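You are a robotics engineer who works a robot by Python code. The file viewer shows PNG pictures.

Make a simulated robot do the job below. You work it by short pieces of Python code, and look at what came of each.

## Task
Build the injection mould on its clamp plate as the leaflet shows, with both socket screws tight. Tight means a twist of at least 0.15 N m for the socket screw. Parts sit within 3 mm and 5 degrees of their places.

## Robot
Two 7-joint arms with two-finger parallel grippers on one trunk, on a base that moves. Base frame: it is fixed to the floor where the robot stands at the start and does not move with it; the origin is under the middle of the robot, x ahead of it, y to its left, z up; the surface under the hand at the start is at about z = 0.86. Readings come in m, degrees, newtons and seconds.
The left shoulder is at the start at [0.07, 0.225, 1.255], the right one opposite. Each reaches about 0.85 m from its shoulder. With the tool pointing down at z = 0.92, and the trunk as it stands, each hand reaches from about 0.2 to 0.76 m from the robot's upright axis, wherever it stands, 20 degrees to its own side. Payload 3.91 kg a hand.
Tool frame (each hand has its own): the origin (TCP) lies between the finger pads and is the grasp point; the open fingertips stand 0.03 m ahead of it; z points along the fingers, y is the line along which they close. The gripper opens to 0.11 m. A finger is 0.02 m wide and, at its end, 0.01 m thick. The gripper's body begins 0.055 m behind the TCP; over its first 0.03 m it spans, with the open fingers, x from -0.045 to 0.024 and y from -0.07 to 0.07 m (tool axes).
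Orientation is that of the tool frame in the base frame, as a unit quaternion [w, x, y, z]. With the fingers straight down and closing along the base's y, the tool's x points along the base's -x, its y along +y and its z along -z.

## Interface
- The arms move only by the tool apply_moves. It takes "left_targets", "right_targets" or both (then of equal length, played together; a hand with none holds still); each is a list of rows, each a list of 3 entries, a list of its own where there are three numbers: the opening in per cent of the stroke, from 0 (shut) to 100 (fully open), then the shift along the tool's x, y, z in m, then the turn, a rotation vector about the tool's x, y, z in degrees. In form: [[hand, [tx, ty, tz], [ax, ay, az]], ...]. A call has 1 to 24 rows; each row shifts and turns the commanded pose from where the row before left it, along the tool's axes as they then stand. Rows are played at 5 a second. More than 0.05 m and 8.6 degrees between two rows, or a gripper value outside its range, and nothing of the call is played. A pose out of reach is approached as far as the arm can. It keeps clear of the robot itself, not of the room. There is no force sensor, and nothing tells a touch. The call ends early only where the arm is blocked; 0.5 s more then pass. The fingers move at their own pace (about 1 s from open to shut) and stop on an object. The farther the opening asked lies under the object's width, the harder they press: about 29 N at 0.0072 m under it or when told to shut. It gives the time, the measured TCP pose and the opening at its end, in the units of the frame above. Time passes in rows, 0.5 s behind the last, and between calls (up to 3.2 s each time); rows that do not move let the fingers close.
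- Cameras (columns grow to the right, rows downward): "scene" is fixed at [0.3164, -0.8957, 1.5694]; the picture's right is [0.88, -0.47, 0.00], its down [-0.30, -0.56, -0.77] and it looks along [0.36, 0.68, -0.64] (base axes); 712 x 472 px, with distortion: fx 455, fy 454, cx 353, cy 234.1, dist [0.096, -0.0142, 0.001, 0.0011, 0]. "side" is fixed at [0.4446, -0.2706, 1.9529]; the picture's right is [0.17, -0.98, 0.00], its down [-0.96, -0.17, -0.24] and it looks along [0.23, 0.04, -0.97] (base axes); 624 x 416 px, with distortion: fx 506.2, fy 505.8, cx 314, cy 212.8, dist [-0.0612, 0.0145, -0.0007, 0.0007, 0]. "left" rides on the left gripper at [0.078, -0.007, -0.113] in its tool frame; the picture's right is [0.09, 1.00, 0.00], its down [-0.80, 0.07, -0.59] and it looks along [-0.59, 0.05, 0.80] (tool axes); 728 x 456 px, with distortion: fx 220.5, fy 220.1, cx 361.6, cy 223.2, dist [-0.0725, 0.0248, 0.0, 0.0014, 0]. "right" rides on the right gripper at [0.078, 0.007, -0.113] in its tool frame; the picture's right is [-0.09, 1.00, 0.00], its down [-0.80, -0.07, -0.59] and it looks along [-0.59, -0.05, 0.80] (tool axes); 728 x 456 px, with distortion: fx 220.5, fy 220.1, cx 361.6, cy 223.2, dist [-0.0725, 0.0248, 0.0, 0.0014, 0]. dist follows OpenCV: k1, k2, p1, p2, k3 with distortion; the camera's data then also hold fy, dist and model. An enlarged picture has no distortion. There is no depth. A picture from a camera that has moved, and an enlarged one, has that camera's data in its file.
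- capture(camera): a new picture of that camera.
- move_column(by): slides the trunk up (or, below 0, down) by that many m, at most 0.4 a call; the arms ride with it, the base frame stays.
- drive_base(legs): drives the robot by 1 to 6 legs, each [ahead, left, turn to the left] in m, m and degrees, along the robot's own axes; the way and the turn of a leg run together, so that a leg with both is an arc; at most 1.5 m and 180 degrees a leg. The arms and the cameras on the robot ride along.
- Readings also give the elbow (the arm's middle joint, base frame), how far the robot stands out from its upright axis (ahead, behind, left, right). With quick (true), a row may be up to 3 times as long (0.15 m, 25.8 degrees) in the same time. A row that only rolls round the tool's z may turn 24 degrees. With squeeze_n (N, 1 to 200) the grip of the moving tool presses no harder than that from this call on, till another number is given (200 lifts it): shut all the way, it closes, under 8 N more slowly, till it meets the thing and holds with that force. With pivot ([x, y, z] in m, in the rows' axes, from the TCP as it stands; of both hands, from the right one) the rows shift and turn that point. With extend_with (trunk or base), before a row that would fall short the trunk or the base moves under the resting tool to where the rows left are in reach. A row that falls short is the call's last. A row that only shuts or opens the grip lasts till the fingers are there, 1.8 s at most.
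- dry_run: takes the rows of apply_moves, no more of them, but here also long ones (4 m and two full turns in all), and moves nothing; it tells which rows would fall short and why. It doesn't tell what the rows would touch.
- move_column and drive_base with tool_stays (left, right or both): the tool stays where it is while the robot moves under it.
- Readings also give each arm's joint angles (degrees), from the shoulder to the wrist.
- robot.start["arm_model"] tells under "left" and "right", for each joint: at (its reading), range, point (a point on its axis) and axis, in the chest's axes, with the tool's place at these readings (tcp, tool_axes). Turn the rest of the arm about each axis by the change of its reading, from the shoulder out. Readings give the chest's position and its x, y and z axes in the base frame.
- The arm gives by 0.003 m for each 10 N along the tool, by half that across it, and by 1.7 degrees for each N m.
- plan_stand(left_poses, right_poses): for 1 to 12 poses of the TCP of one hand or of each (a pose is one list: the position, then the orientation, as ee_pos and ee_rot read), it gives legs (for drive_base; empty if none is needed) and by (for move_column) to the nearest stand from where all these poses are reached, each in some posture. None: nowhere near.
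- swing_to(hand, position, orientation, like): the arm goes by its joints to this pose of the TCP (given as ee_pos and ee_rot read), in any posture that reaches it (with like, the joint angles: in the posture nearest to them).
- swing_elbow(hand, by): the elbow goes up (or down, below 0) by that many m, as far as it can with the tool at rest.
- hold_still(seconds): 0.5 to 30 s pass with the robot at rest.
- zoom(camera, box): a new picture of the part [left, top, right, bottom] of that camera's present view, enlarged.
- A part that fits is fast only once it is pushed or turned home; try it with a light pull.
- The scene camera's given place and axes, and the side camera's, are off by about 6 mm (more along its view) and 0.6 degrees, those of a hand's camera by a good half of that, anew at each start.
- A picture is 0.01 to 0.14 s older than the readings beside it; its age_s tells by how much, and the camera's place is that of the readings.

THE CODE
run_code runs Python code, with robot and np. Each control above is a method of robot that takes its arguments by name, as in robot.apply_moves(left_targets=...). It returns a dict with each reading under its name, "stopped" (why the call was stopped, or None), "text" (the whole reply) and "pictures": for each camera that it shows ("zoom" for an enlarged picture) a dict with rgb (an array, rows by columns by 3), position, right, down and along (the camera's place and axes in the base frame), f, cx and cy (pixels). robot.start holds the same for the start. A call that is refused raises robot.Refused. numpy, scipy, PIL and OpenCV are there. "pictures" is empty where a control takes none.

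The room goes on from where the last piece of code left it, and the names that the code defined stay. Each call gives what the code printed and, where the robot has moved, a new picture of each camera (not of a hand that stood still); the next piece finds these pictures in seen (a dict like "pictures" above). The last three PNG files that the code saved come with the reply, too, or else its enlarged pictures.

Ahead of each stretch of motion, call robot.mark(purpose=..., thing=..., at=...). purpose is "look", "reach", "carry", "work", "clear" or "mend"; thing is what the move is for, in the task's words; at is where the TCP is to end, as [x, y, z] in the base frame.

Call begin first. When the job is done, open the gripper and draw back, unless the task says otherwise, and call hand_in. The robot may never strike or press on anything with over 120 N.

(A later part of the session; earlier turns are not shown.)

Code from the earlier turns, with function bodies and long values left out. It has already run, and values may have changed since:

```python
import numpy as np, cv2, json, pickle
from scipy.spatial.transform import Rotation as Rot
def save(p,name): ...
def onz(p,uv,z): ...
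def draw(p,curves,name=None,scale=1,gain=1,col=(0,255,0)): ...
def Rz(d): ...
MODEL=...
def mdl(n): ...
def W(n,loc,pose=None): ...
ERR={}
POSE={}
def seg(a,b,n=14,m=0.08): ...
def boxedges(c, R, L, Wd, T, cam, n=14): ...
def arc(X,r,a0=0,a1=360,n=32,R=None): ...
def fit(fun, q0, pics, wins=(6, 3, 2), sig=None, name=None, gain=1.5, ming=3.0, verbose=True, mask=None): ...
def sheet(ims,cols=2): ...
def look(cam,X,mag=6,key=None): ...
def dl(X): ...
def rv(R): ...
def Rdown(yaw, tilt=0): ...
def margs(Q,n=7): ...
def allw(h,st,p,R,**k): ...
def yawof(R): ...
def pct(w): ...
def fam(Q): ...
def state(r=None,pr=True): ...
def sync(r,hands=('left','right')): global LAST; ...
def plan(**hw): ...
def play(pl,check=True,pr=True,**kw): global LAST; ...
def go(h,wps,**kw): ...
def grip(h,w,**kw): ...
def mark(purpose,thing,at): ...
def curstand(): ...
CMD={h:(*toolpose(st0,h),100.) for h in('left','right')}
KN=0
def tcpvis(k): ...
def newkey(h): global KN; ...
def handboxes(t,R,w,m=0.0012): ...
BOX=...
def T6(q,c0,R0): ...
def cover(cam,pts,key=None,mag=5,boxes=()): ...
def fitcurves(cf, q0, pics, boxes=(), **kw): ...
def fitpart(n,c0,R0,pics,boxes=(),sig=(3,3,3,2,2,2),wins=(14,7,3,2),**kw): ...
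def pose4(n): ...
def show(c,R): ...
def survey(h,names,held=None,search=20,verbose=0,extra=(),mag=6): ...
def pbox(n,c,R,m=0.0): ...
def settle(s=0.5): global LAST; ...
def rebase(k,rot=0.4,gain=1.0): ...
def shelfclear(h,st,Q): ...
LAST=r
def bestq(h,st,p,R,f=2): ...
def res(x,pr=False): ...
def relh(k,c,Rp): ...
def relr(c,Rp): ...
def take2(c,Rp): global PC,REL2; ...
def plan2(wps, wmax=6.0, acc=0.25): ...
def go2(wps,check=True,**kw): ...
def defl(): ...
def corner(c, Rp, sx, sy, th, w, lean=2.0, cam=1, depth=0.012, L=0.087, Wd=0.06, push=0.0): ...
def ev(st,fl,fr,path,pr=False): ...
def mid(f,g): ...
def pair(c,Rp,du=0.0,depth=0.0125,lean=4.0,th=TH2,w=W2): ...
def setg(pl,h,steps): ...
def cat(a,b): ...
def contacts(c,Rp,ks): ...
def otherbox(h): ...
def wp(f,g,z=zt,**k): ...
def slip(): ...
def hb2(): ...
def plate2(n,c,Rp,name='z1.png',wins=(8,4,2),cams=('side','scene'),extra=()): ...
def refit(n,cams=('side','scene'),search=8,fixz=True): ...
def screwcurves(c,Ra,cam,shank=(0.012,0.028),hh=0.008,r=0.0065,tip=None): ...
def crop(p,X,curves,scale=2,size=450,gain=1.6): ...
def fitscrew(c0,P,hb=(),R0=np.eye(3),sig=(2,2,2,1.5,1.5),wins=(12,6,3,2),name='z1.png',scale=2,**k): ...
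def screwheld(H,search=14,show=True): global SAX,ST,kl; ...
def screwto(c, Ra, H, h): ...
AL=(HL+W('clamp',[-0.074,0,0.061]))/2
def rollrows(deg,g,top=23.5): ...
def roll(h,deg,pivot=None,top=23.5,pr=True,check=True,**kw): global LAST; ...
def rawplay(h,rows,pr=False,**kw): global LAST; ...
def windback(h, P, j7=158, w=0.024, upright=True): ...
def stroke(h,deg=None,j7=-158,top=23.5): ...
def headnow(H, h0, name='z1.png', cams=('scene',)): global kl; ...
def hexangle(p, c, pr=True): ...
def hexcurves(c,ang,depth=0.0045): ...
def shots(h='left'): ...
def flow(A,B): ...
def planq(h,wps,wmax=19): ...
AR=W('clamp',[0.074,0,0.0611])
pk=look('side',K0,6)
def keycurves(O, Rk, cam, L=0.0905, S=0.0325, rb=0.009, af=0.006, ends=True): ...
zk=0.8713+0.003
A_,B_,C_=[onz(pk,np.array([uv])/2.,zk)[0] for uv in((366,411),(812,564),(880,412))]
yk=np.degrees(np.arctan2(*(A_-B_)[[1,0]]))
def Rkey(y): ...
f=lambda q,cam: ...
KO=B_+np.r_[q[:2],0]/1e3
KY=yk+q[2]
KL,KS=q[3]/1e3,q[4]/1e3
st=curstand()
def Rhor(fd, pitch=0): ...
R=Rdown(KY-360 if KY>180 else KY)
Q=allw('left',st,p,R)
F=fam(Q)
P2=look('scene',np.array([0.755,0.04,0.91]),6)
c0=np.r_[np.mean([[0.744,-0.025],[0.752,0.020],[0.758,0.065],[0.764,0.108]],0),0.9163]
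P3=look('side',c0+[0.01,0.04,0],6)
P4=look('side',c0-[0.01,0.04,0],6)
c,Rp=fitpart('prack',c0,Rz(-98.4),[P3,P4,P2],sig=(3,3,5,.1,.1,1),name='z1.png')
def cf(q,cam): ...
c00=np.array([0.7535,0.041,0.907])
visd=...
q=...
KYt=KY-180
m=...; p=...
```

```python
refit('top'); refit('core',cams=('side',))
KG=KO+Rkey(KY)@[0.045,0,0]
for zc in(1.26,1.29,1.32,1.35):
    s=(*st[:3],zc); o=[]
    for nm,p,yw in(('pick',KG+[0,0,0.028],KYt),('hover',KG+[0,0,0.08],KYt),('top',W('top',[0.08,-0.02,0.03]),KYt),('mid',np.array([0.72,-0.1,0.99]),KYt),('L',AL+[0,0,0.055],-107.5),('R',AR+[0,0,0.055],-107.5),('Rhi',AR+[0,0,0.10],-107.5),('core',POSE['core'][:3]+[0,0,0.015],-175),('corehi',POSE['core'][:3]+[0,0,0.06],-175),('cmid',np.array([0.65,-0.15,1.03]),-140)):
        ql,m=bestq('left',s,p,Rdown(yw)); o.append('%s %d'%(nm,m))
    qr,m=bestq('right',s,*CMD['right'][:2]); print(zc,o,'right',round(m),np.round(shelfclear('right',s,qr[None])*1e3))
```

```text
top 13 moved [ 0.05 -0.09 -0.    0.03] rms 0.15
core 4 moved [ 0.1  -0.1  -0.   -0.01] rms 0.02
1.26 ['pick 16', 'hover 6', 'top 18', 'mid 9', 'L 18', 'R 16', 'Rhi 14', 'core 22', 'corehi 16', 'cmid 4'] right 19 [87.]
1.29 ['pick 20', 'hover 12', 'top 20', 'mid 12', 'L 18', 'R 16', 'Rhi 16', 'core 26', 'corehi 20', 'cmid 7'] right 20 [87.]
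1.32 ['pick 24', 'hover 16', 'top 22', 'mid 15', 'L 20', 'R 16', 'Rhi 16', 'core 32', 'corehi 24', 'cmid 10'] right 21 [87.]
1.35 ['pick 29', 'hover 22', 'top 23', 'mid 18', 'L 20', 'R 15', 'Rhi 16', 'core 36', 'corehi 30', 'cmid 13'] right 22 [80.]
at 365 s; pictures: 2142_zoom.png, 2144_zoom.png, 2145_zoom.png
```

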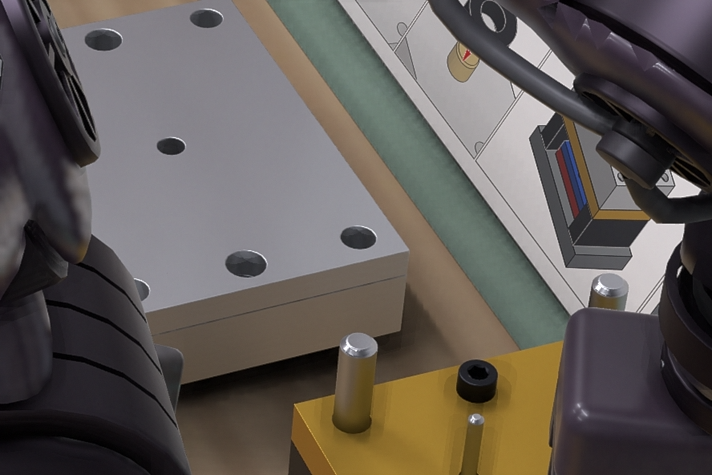

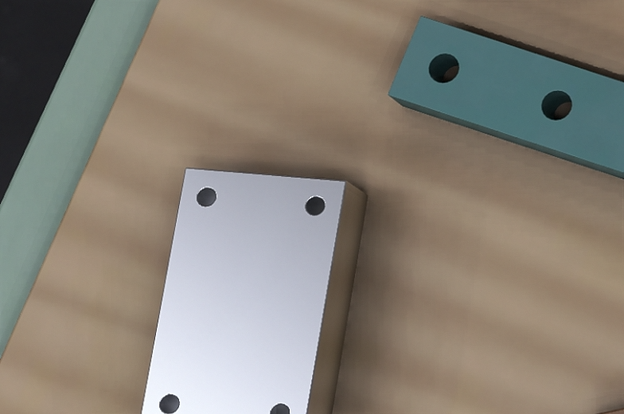

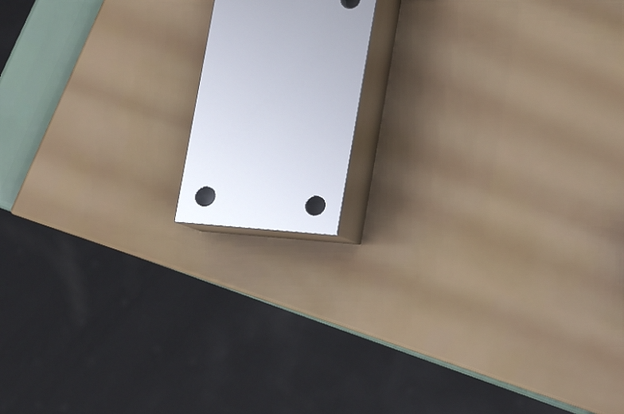

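```python
mark('clear','socket screw',CMD['left'][0]+[0,0,0.06])
grip('left',0.02,pr=False)
r=robot.move_column(by=0.06); sync(r); state(); print(r['right_elbow'])
p0=CMD['left'][0]; yw=yawof(CMD['left'][1]); yt=KYt+360; hov=KG+[0,0,0.028+0.018]
mark('reach','hex key',KG+[0,0,0.028])
def lin(f): return p0[:2]+(hov[:2]-p0[:2])*f
pl=planq('left',[dict(p=np.r_[lin(0.28),1.04],R=Rdown(yw+(yt-yw)*0.3),b=0.05),dict(p=np.r_[lin(0.66),0.99],R=Rdown(yw+(yt-yw)*0.68),b=0.05),dict(p=np.r_[lin(1),0.955],R=Rdown(yt-6),b=0.03),dict(p=hov,R=Rdown(yt),v=0.02)])
print([ (np.round(p[0]*1e3).astype(int).tolist(),round(yawof(p[1]))) for p in pl['left']])
play(pl,quick=True); settle()
kl=survey('left',['prack','ejr','top'],search=20,verbose=1); t,R=tcpvis(kl); hb=handboxes(t,R,LAST['left_grip_width'])
def keyfit(O,Rk,P,hb,sig=(2,2,2,2,2,2),wins=(10,5,3,2),name='z1.png',**k):
    f=lambda q,cam:keycurves(*T6(q,O,Rk),cam,L=KL,S=KS,af=0.00583,**k)
    q=fitcurves(f,np.zeros(6),P,hb,wins=wins,sig=sig,ming=2)
    if name: save(sheet([draw(p,f(q,p['position']),gain=1.6) for p in P]),name)
    return T6(q,O,Rk)
def keypts(O,Rk): return np.vstack(keycurves(O,Rk,O+[0,0,1.],L=KL,S=KS))
O,Rk=keyfit(KO,Rkey(KY),cover('left',keypts(KO,Rkey(KY)),kl,3,hb)+[look('scene',KG,6)],hb,sig=(2,2,.3,.1,.1,1)); print(np.round(O*1e3,2),np.round((O-KO)*1e3,2),'in tool',np.round(R.T@(O-t)*1e3,2))
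```

```text
left p [ 735.7 -529.9 1043.7] yaw 51.85 tilt [-0.15  0.31] w 19.9 | meas-cmd [0. 0. 0.] [0. 0. 0.] q [105, -6, -132, 51, -63, 38, -140]
right p [ 472.1 -596.1 1109.9] yaw -129.94 tilt [0.36 0.04] w 60.4 | meas-cmd [0. 0. 0.] [0. 0. 0.] q [129, 32, -121, 125, -64, 21, -69]
t 367.6 base [0.1428, -0.3673, -17.8] chest [0.1483, -0.3736, 1.3204] stopped None
[0.2959, -0.8087, 1.4789]
[([735, -516, 1043], 57), ([734, -485, 1043], 67), ([732, -441, 1042], 83), ([730, -397, 1041], 98), ([728, -353, 1038], 113), ([726, -309, 1032], 128), ([724, -266, 1023], 142), ([722, -222, 1014], 156), ([720, -179, 1005], 170), ([718, -135, 996], -176), ([716, -92, 988], -163), ([714, -48, 981], -150), ([712, -4, 974], -138), ([710, 40, 967], -126), ([708, 81, 960], -115), ([707, 105, 950], -106), ([707, 113, 932], -102), ([707, 113, 920], -100)]
18 rows left p [711.  111.4 918.1] yaw -99.82 tilt [-0.01 -0.16] w 19.9 | meas-cmd [ 4.4 -1.7 -2.2] [-0.16  0.01 -0.01] q [90, 76, -122, 61, -61, 15, -3]
t 371.8 base [0.1428, -0.3673, -17.8] chest [0.1473, -0.3687, 1.322] stopped None
left prack 0 off [-1.48  0.81] d 13.00 0.13 1.00 
left ejr 0 off [-0.95  0.4 ] d 11.16 0.14 1.00 
resect l129 2 [ 0.79 -0.02  0.7 ] [-0.05 -0.2  -0.07] rms 0.08
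fit [-0.32 -0.12 -0.38 -0.02  0.01 -0.19] sd [0.06 0.07 0.12 0.1  0.1  0.06] inl [(64, 65), (10, 62)]
[698.63  68.65 873.92] [-0.32 -0.12 -0.38] in tool [-46.14  -5.51  43.25]
at 372 s; pictures: scene, right, left, side, z1.png
```

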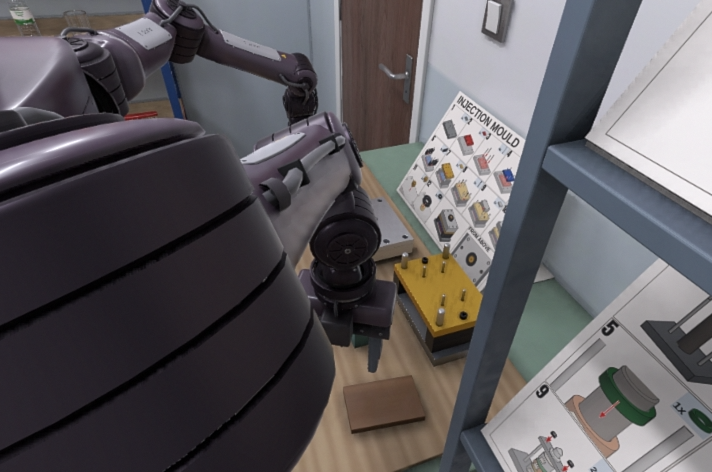

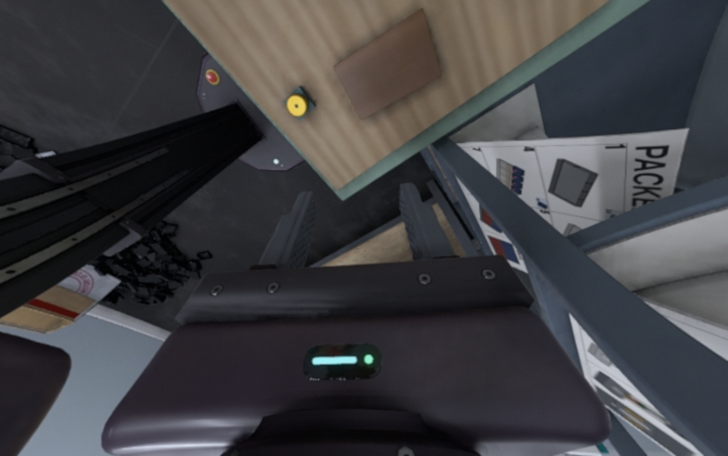

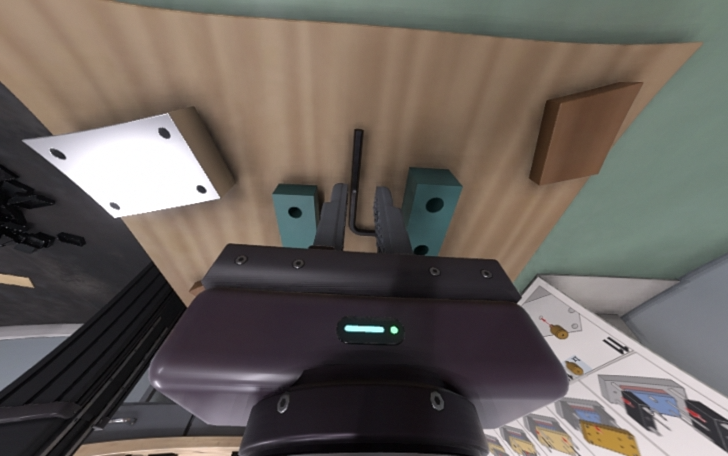

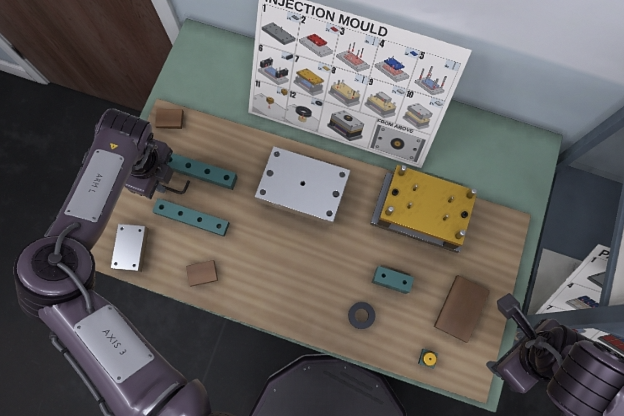

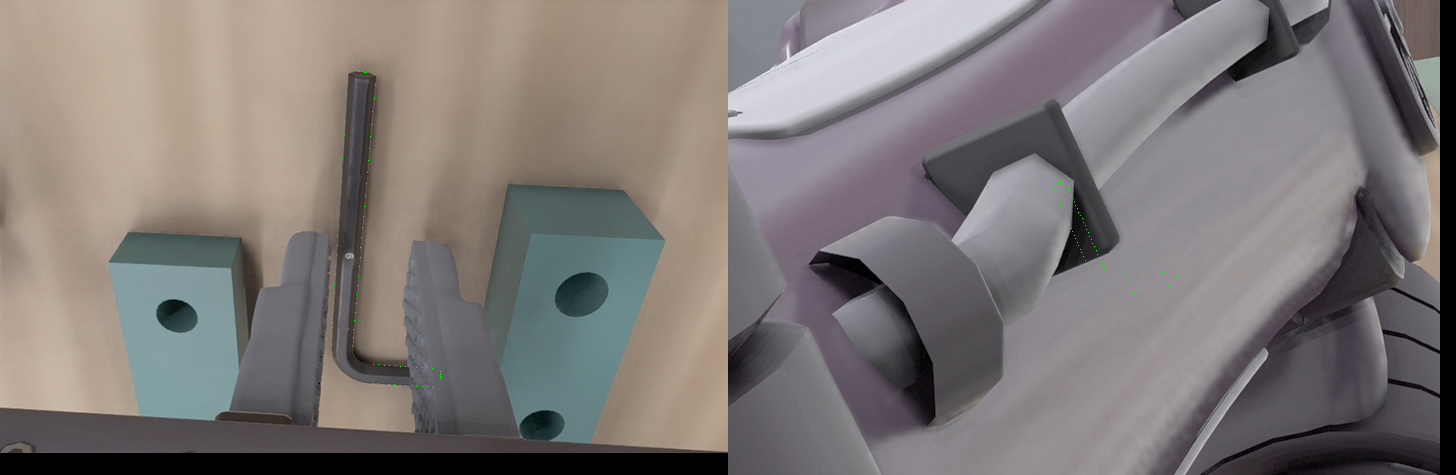

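```python
rebase(kl,rot=0.3,gain=0.85); tg=np.r_[(KO+Rkey(KY)@[0.042,0,0])[:2],0.9026]
mark('reach','hex key',tg)
go('left',[dict(p=tg+[0,0,0.009],R=Rdown(KYt),v=0.005,b=0.003),dict(p=tg,v=0.005)]); settle()
kl=survey('left',['prack','ejr'],search=20,verbose=0); t,R=tcpvis(kl); hb=handboxes(t,R,LAST['left_grip_width'])
print('tcp',np.round(t*1e3,2),'vis-cmd',np.round((t-CMD['left'][0])*1e3,2),'key in tool',np.round(R.T@(KO-t)*1e3,2))
a=R.T@(KO-t)
if a[2]<0.0292 and abs(a[1])<0.003:
    grip('left',0.0); kl=newkey('left'); ERR[kl]=ERR['l%d'%(KN-1)]; t,R=tcpvis(kl); hb=handboxes(t,R,LAST['left_grip_width'])
    O,Rk=keyfit(KO,Rkey(KY),cover('left',keypts(KO,Rkey(KY)),kl,3,hb),hb,sig=(2,2,.3,.1,.1,1)); print('in tool',np.round(R.T@(O-t)*1e3,2))
```

```text
vis-cmd [ 5.24  0.21 -3.26] [-0.28 -0.41 -0.31]
4 rows left p [706.  109.2 901.9] yaw -99.98 tilt [ 0.06 -0.25] w 19.9 | meas-cmd [-0.1 -1.  -0.7] [-0.25 -0.06 -0.17] q [87, 76, -122, 62, -58, 15, -2]
t 373.3 base [0.1429, -0.3673, -17.8] chest [0.1474, -0.3687, 1.322] stopped None
resect l130 2 [ 1.02 -0.9  -0.44] [-0.05 -0.26 -0.04] rms 0.08
tcp [706.39 110.01 902.5 ] vis-cmd [ 0.29 -0.15 -0.1 ] key in tool [-41.83  -0.19  28.31]
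1 rows left p [705.6 109.6 901.9] yaw -99.98 tilt [-0.01 -0.16] w 5.8 | meas-cmd [-0.5 -0.6 -0.7] [-0.16  0.01 -0.17] q [87, 76, -122, 62, -58, 15, -2]
t 375.0 base [0.1428, -0.3673, -17.8] chest [0.147, -0.3688, 1.322] stopped None
fit [-0.57 -0.07 -0.23 -0.03  0.01 -0.81] sd [0.09 0.09 0.3  0.1  0.1  0.07] inl [(29, 32)]
in tool [-42.15  -0.96  28.06]
at 375 s; pictures: scene, left, side, z1.png
```

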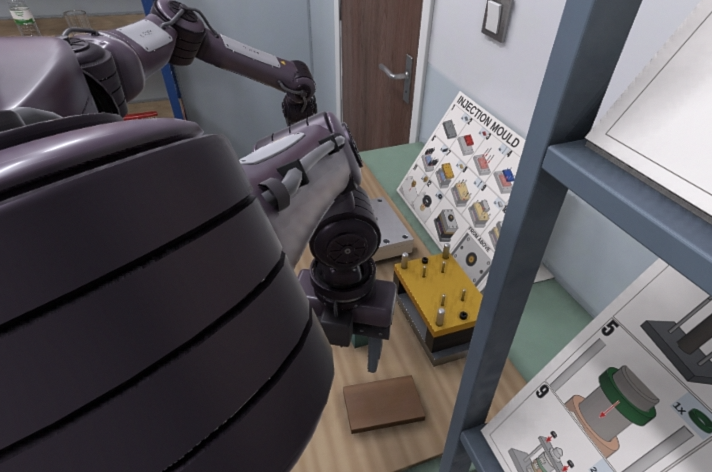

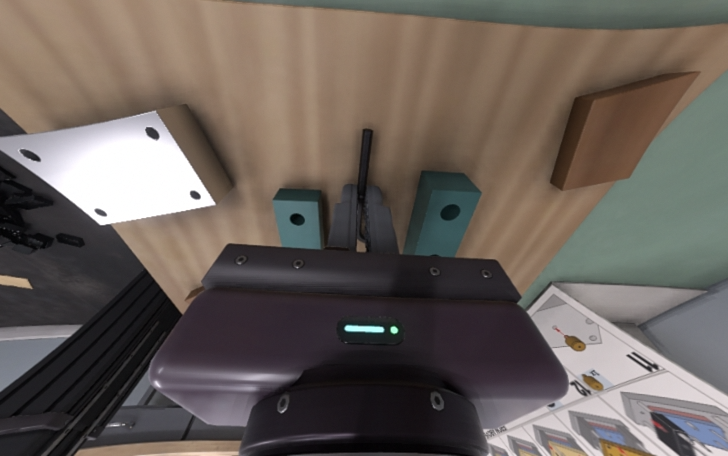

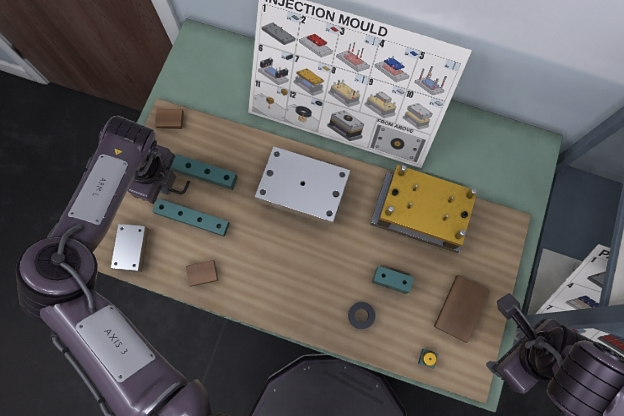

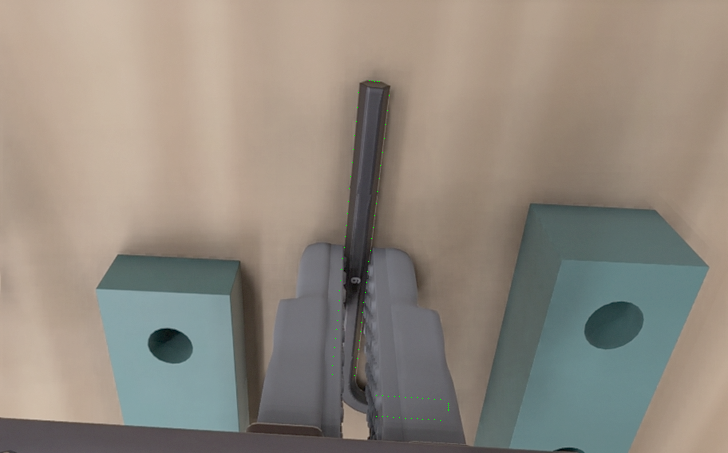

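```python
KH=(np.array([-0.042,-0.0003,0.0282]),R.T@Rk)
mark('carry','hex key',W('top',[0.065,-0.022,0.0313]))
go('left',[dict(p=CMD['left'][0]+[0,0,0.025],v=0.012)])
kl=survey('left',['prack','ejr'],search=20,verbose=0); t,R=tcpvis(kl); hb=handboxes(t,R,LAST['left_grip_width'])
O0,Rk0=t+R@KH[0],R@KH[1]
O,Rk=keyfit(O0,Rk0,cover('left',keypts(O0,Rk0),kl,3,hb)+[look('side',O0,6)],hb,sig=(1,1,1,2,2,2)); print('in tool',np.round(R.T@(O-t)*1e3,2),np.round(R.T@Rk,3))
```

```text
3 rows left p [705.4 111.  927.9] yaw -99.98 tilt [-0.01 -0.16] w 5.8 | meas-cmd [-0.7  0.8  0.3] [-0.16  0.01 -0.17] q [92, 79, -120, 64, -64, 12, -4]
t 376.2 base [0.1429, -0.3673, -17.8] chest [0.1474, -0.3685, 1.3219] stopped None
resect l132 4 [-0.01 -0.08  0.55] [-0.   -0.24 -0.13] rms 0.25
fit [-0.53 -0.53  1.63 -2.61  1.45  0.04] sd [0.08 0.1  0.36 0.7  0.67 0.08] inl [(29, 29), (41, 41)]
in tool [-42.63  -0.72  26.57] [[ 0.999 -0.008 -0.046]
 [ 0.007  1.    -0.024]
 [ 0.046  0.024  0.999]]
at 376 s; pictures: scene, left, side, z1.png
```

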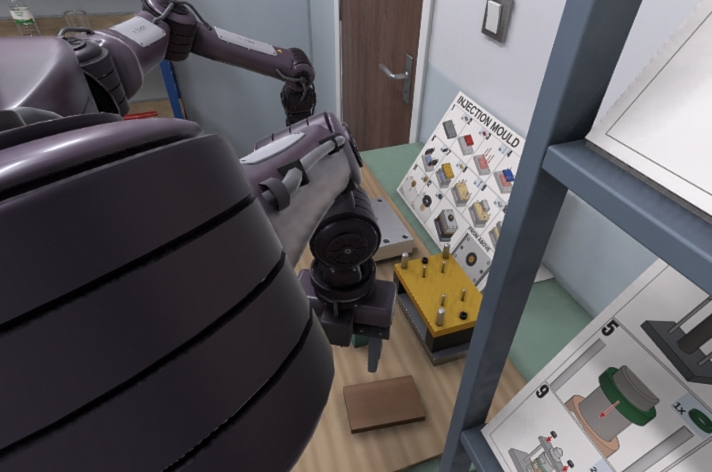

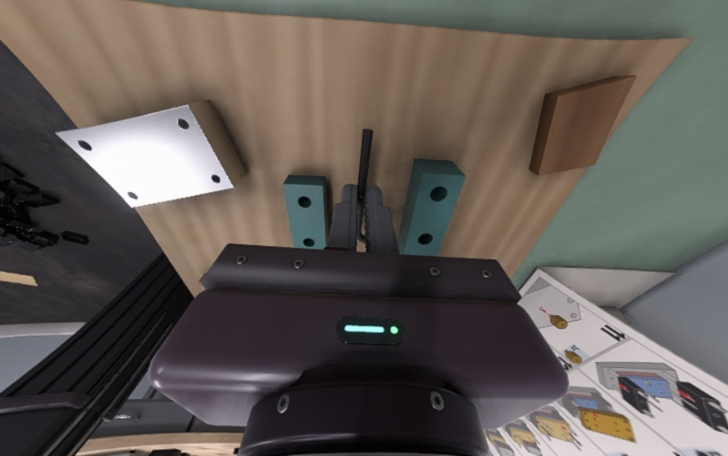

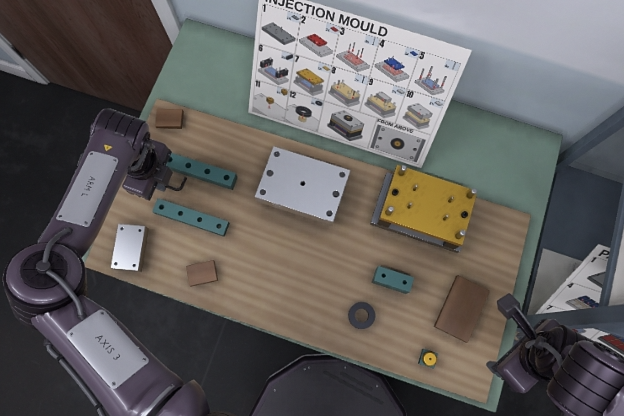

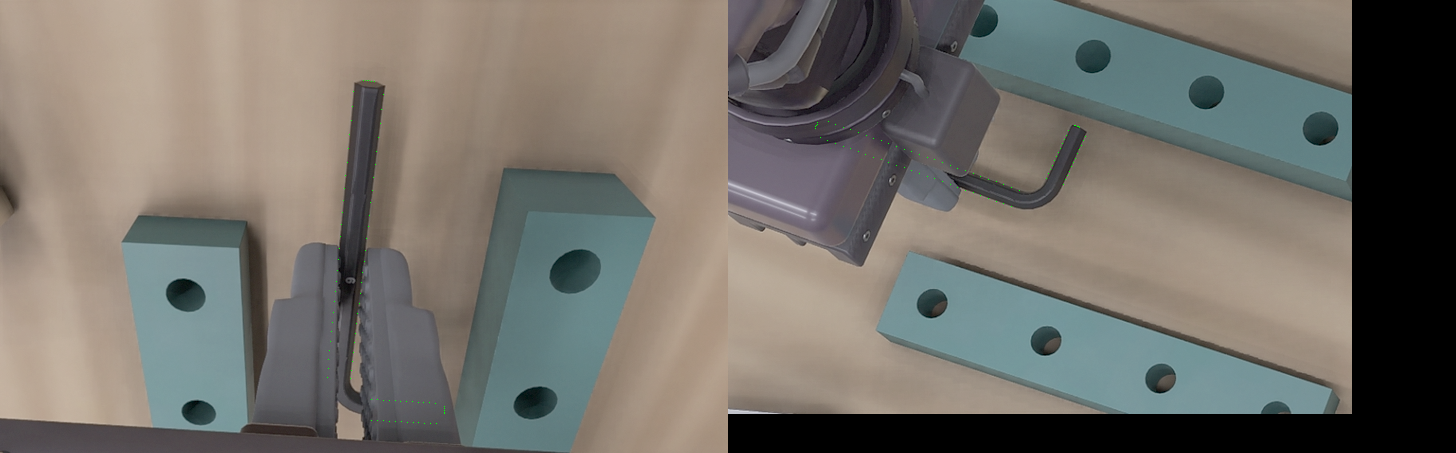

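```python
Rt_=Rdown(POSE['top'][3]); TK=W('top',[0.065,0.018,0.0313]); p0=CMD['left'][0]
mark('carry','hex key',TK)
go('left',[dict(p=np.r_[p0[:2]+[0,-0.01],0.955],b=0.02),dict(p=np.r_[p0[:2]*0.6+TK[:2]*0.4,0.98],R=Rt_,b=0.05),dict(p=TK+[0,0,0.022],b=0.01),dict(p=TK+[0,0,0.009],v=0.012)]); settle()
kl=survey('left',['top','yellow#1'],search=20,verbose=0); t,R=tcpvis(kl); hb=handboxes(t,R,LAST['left_grip_width'])
print('tcp in top',np.round(pose4('top')[1].T@(t-POSE['top'][:3])*1e3,2))
O0,Rk0=t+R@KH[0],R@KH[1]
O,Rk=keyfit(O0,Rk0,cover('left',keypts(O0,Rk0),kl,3,hb)+[look('scene',O0,6)],hb,sig=(1,1,1,1,1,1)); print('in tool',np.round(R.T@(O-t)*1e3,2),np.round(R.T@Rk,3))
```

```text
12 rows left p [ 759.2 -262.7  966.8] yaw -98.60 tilt [ 0.04 -0.57] w 5.8 | meas-cmd [-3.1 -2.9  1.5] [-0.57 -0.04 -0.29] q [92, 43, -110, 76, -71, 6, 43]
t 379.7 base [0.1428, -0.3673, -17.8] chest [0.148, -0.3709, 1.3224] stopped None
resect l133 1 [ 0.18 -0.26  0.05] [-0.05 -0.03  0.03] rms 0.01
tcp in top [68.42 15.95 42.71]
fit [-0.64  0.2   1.48 -0.09  0.16 -0.02] sd [0.08 0.09 0.19 0.37 0.37 0.07] inl [(22, 29), (46, 47)]
in tool [-41.91  -0.96  26.72] [[ 1.    -0.009  0.002]
 [ 0.009  1.    -0.01 ]
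 [-0.002  0.01   1.   ]]
at 380 s; pictures: scene, left, side, z1.png
```

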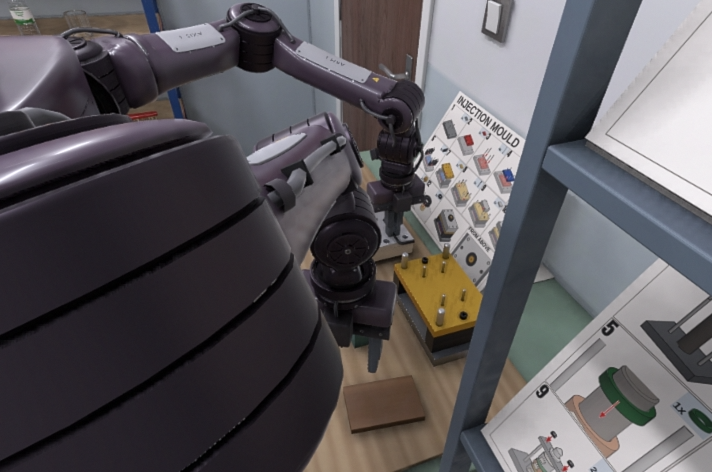

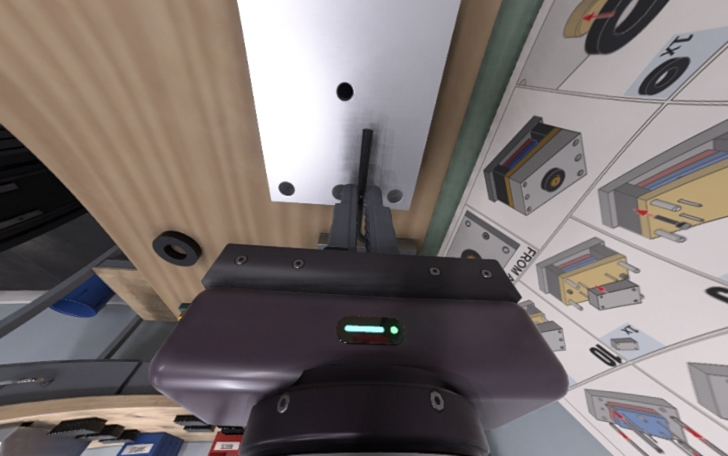

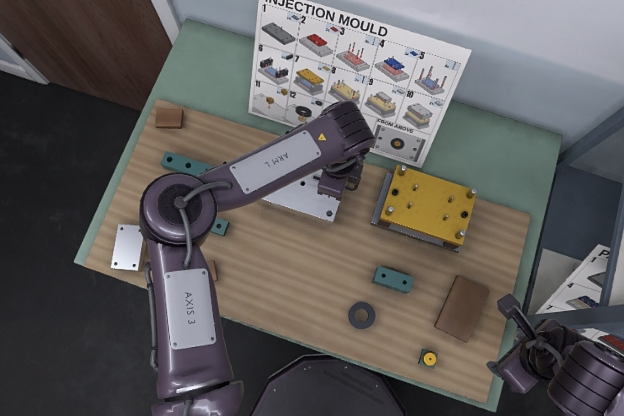

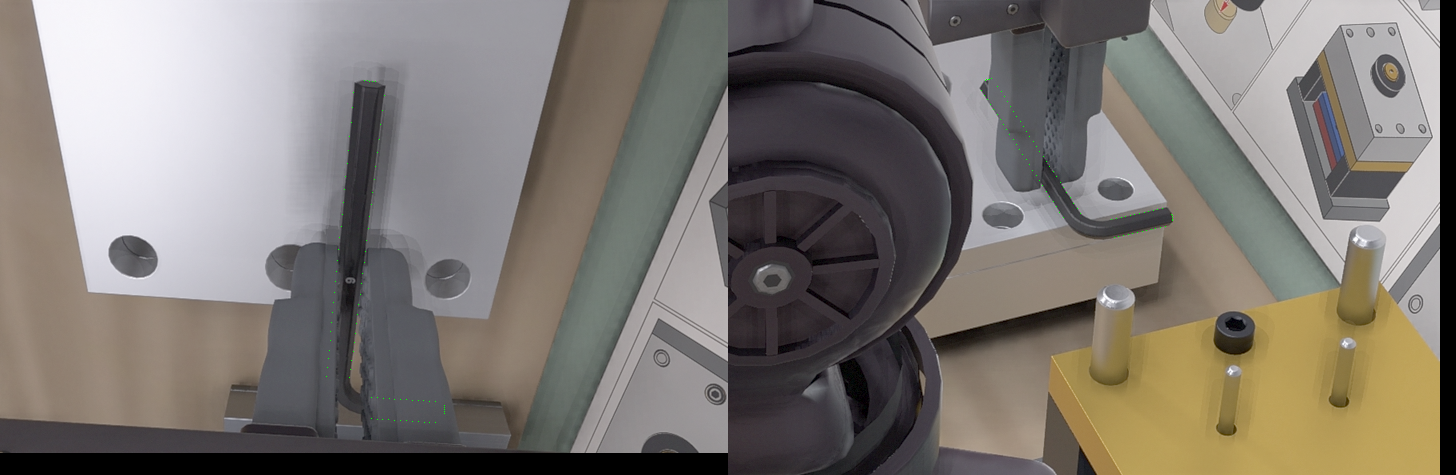

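```python
rebase(kl,rot=0.3,gain=0.85); TK=W('top',[0.0645,0.018,0.0308])
go('left',[dict(p=TK+[0,0,0.005],R=Rt_,v=0.004,b=0.002),dict(p=TK,v=0.003)],pr=False)
mark('work','hex key',TK)
grip('left',0.02); settle(1.0)
kl=survey('left',['top'],search=20,verbose=0); t,R=tcpvis(kl); print('tcp in top',np.round(pose4('top')[1].T@(t-POSE['top'][:3])*1e3,2))
save(sheet([draw(look('left',t-[0,0,0.03],3,kl),[],gain=1.4),draw(look('scene',W('top',[0.1,0.02,0]),6),[],gain=1.4)]),'z1.png')
```

```text
vis-cmd [-2.53 -3.08  2.41] [-0.54  0.01 -0.39]
1 rows left p [ 762.1 -258.   955.7] yaw -98.03 tilt [ 0.08 -0.09] w 19.9 | meas-cmd [-0.3  1.3 -0.1] [-0.09 -0.07  0.28] q [90, 42, -110, 74, -70, 5, 43]
t 382.1 base [0.1428, -0.3673, -17.8] chest [0.1479, -0.3708, 1.3224] stopped None
resect l134 1 [ 0.23  0.22 -0.23] [ 0.05 -0.05  0.  ] rms 0.02
tcp in top [63.87 18.5  31.45]
at 385 s; pictures: scene, left, side, z1.png
```

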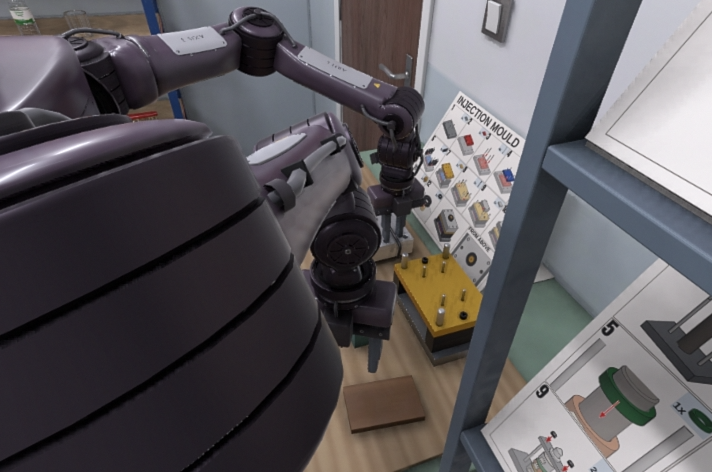

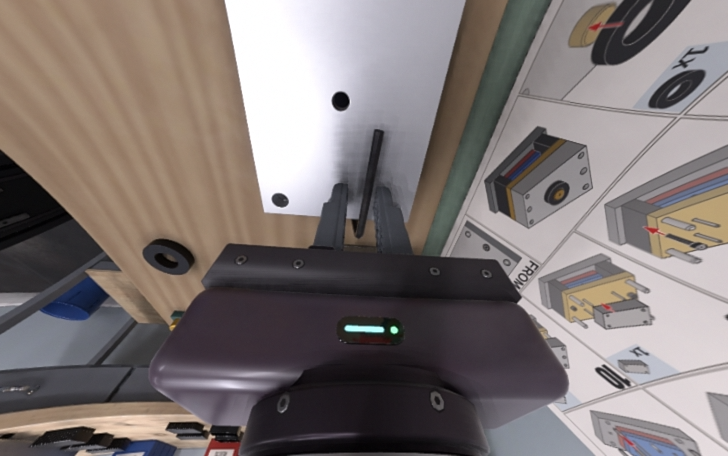

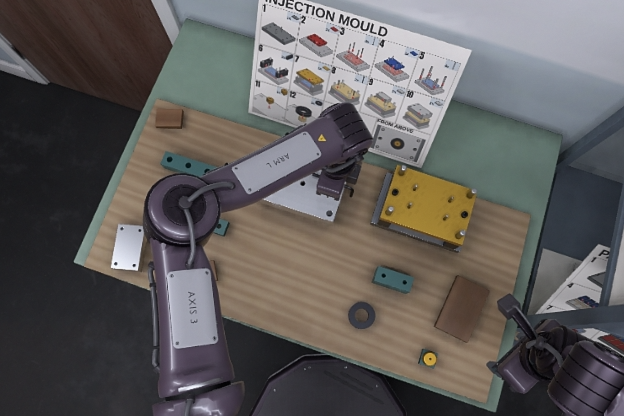

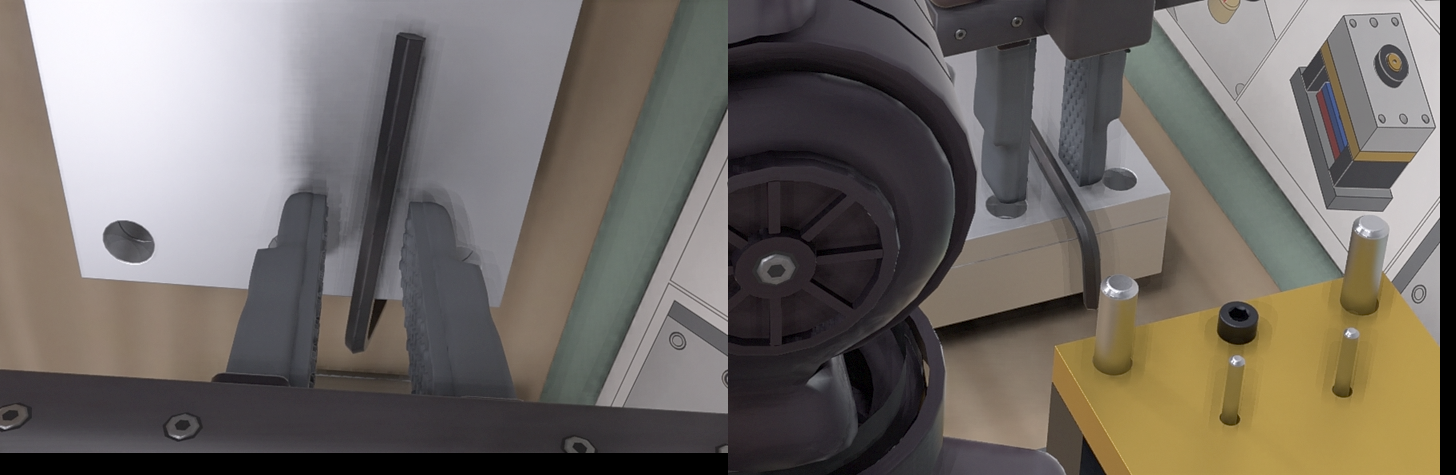

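```python
hb=handboxes(t,R,LAST['left_grip_width'])
def Rhang(ydir,phi=90):
    x=np.array([np.cos(np.radians(ydir)),np.sin(np.radians(ydir)),0]); return Rot.from_rotvec(x*np.radians(phi)).as_matrix()@Rkey(ydir) if (Rot.from_rotvec(x*np.radians(phi)).as_matrix()@Rkey(ydir))[2,1]<0 else Rot.from_rotvec(-x*np.radians(phi)).as_matrix()@Rkey(ydir)
O0=W('top',[0.106,0.0185,0.0033]); Rk0=Rhang(POSE['top'][3]+180-4,83)
P=cover('left',keypts(O0,Rk0),kl,3,hb)+[look('scene',O0,6)]
O,Rk=keyfit(O0,Rk0,P,hb+[pbox('top',*pose4('top'))],sig=(2,2,1,5,1,3),wins=(14,7,3,2))
Rtp=pose4('top')[1]; print('in top',np.round(Rtp.T@(O-POSE['top'][:3])*1e3,2),np.round(Rtp.T@Rk,3))
```

```text
fit [-1.43  0.58  0.89 -0.97  0.55  0.24] sd [0.05 0.05 0.21 0.3  0.16 0.06] inl [(64, 78), (34, 59)]
in top [105.64  17.     4.19] [[-0.998  0.026 -0.063]
 [ 0.066  0.115 -0.991]
 [-0.019 -0.993 -0.116]]
at 387 s; pictures: z1.png
```

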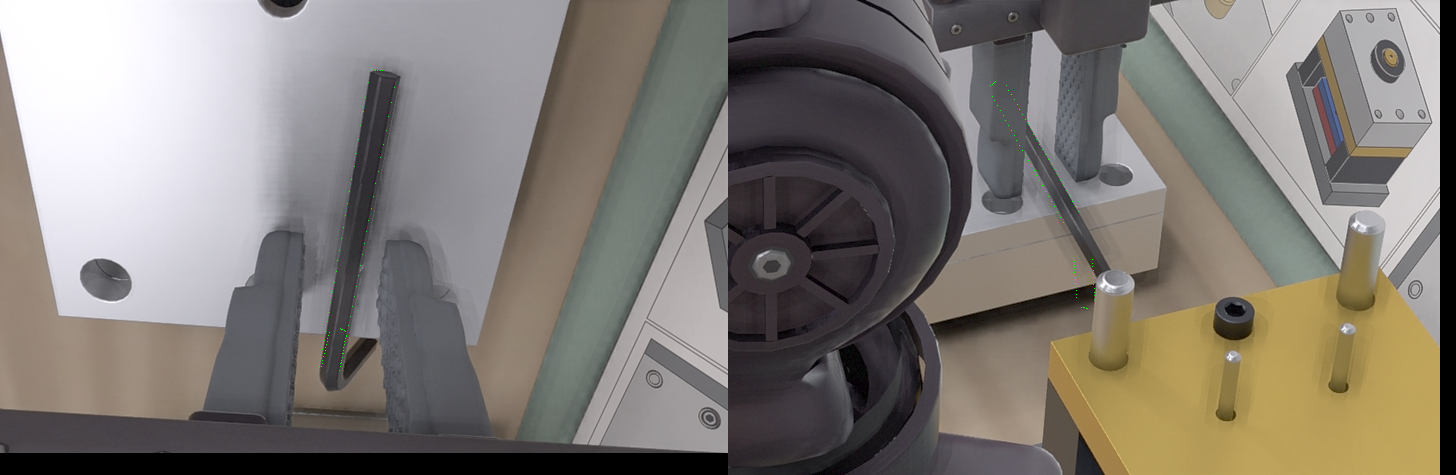

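```python
O0=W('top',[0.1056,0.0165,0.003]); Rk0=Rhang(POSE['top'][3]+180-3.8,62)
P=cover('left',keypts(O0,Rk0),kl,3,hb)+[look('scene',O0,6)]
O,Rk=keyfit(O0,Rk0,P,hb+[pbox('top',*pose4('top'))],sig=(2,2,1,5,1,3),wins=(14,7,3,2))
print('in top',np.round(Rtp.T@(O-POSE['top'][:3])*1e3,2),np.round(Rtp.T@Rk,3),np.degrees(np.arcsin(-Rk[2,1])))
```

```text
fit [ 1.02 -0.09  0.64  0.16  2.46  0.18] sd [0.05 0.05 0.18 0.19 0.24 0.06] inl [(70, 80), (48, 56)]
in top [105.54  17.52   3.64] [[-0.998  0.033 -0.054]
 [ 0.063  0.43  -0.901]
 [-0.006 -0.902 -0.431]] 64.44034603964631
at 387 s; pictures: z1.png
```

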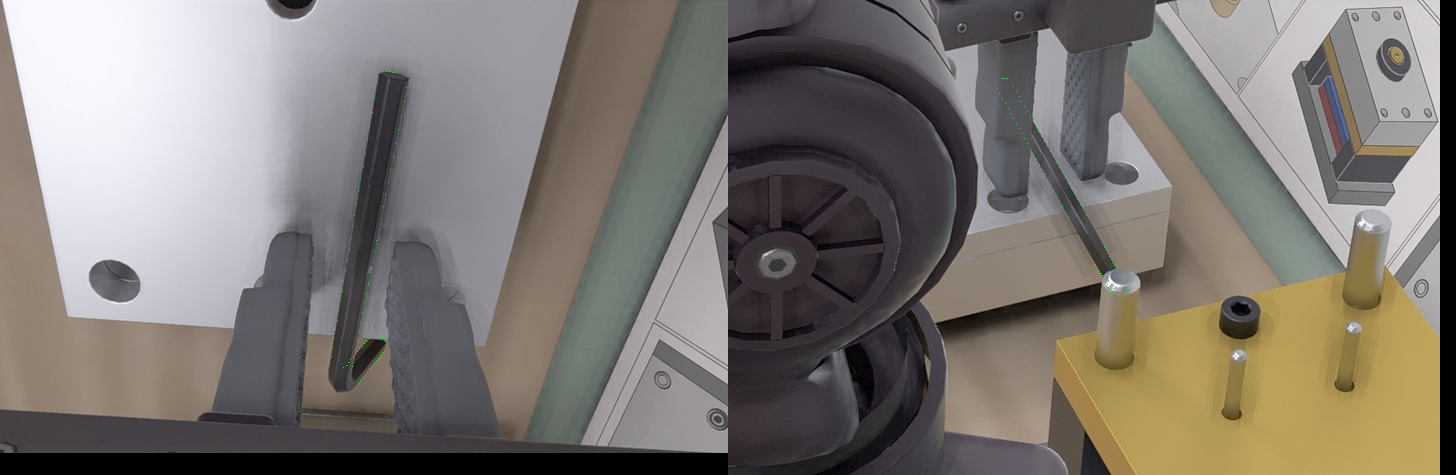

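```python
rebase(kl,rot=0.3,gain=0.6); e1=np.r_[Rk[:2,0],0]; e1/=np.linalg.norm(e1); ykey=np.degrees(np.arctan2(e1[1],e1[0])); Rg=Rdown(ykey-180)
G=O+e1*0.005+Rg[:,1]*0.001; G[2]=0.925+0.0034-0.013+0.030; p0=CMD['left'][0]
mark('reach','hex key',G)
pl=plan(left=[dict(p=p0+[0,0,0.003]+(np.r_[G[:2],p0[2]]-p0)*0.15,v=0.01,b=0.003),dict(p=np.r_[G[:2],p0[2]+0.003],R=Rg,v=0.016,b=0.002),dict(p=G,v=0.006)]); setg(pl,'left',{0:pct(0.029)})
print([np.round(Rtp.T@(p[0]-POSE['top'][:3])*1e3,1) for p in pl['left']])
play(pl)
kl=survey('left',['top'],search=20,verbose=0); t,R=tcpvis(kl); print('tcp in top',np.round(Rtp.T@(t-POSE['top'][:3])*1e3,2),'key in tool',np.round(R.T@(O-t)*1e3,2))
save(sheet([draw(look('left',t-[0,0,0.03],3,kl),[],gain=1.4),draw(look('scene',W('top',[0.1,0.02,0]),6),[],gain=1.4)]),'z1.png')
```

```text
vis-cmd [0.58 0.55 0.65] [ 0.02 -0.13  0.1 ]
[array([71.8, 18.4, 34.2]), array([85.2, 18.6, 34.2]), array([97.9, 18.8, 34.2]), array([100.6,  18.8,  30.5]), array([100.6,  18.8,  25.4]), array([100.6,  18.8,  20.4])]
6 rows left p [ 757.9 -294.9  945.9] yaw -101.77 tilt [-0.09 -0.07] w 29.1 | meas-cmd [-0.1  0.2  0.5] [-0.07  0.09  0.15] q [88, 37, -110, 72, -70, 5, 42]
t 388.5 base [0.1428, -0.3673, -17.8] chest [0.148, -0.3711, 1.3224] stopped None
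resect l135 3 [ 0.06 -0.64  0.08] [-0.08  0.06 -0.04] rms 0.23
tcp in top [100.53  17.81  20.71] key in tool [-4.92  0.1  17.1 ]
at 389 s; pictures: scene, left, side, z1.png
```

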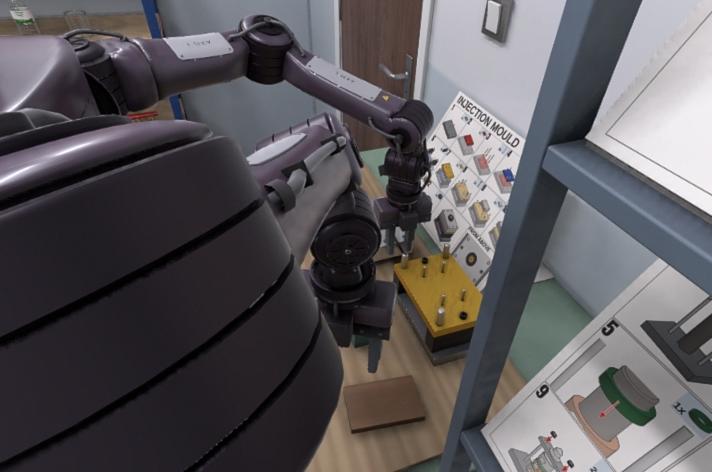

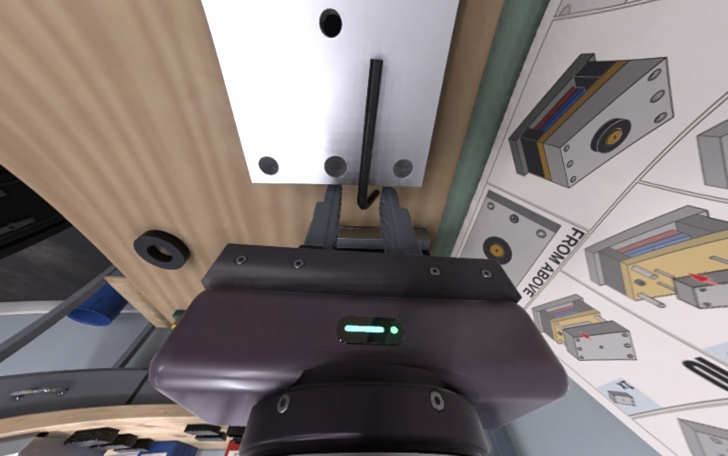

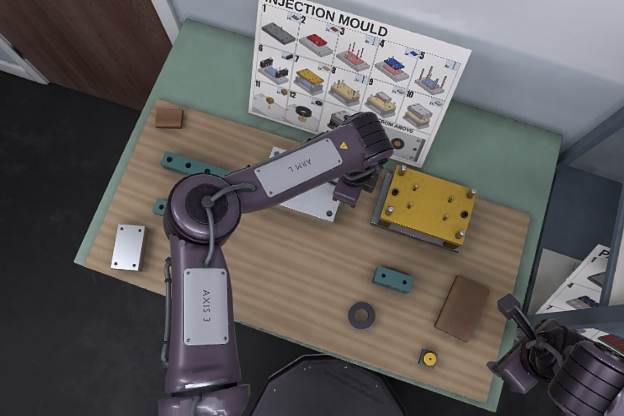

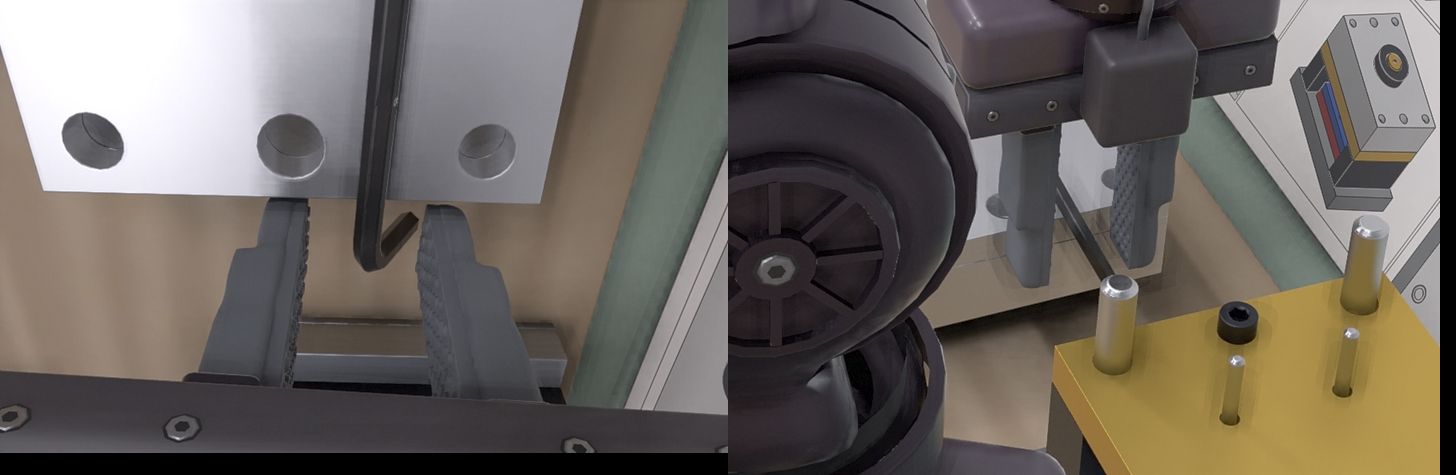

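```python
grip('left',0.0)
kl=survey('left',['top'],search=20,verbose=0); t,R=tcpvis(kl); hb=handboxes(t,R,LAST['left_grip_width']+0.001,m=0)
RKT=np.array([[1.,0,0],[0,0,-1],[0,1,0]]); O0=t+R@[-0.005,-0.0002,0.0171]; Rk0=R@RKT
P=cover('left',keypts(O0,Rk0),kl,3,hb)+[look('scene',O0,6)]
O,Rk=keyfit(O0,Rk0,P,hb+[pbox('top',*pose4('top'))],sig=(1,1,1,2,2,2),wins=(10,5,3,2))
print('in tool',np.round(R.T@(O-t)*1e3,2),np.round(R.T@Rk,3))
```

```text
1 rows left p [ 757.5 -295.6  946.1] yaw -101.77 tilt [-0.18 -0.14] w 5.3 | meas-cmd [-0.5 -0.5  0.7] [-0.14  0.18  0.15] q [89, 37, -110, 72, -70, 5, 42]
t 390.1 base [0.1428, -0.3673, -17.8] chest [0.1479, -0.371, 1.3224] stopped None
resect l136 3 [ 0.45 -0.98 -0.57] [-0.08 -0.14 -0.07] rms 0.87
fit [ 0.09 -0.58 -0.3   0.55  1.04  0.23] sd [0.04 0.03 0.11 0.15 0.2  0.04] inl [(33, 71), (35, 71), (23, 28)]
in tool [-5.55  0.   17.4 ] [[ 1.     0.006 -0.004]
 [-0.004 -0.02  -1.   ]
 [-0.006  1.    -0.02 ]]
at 390 s; pictures: scene, left, side, z1.png
```

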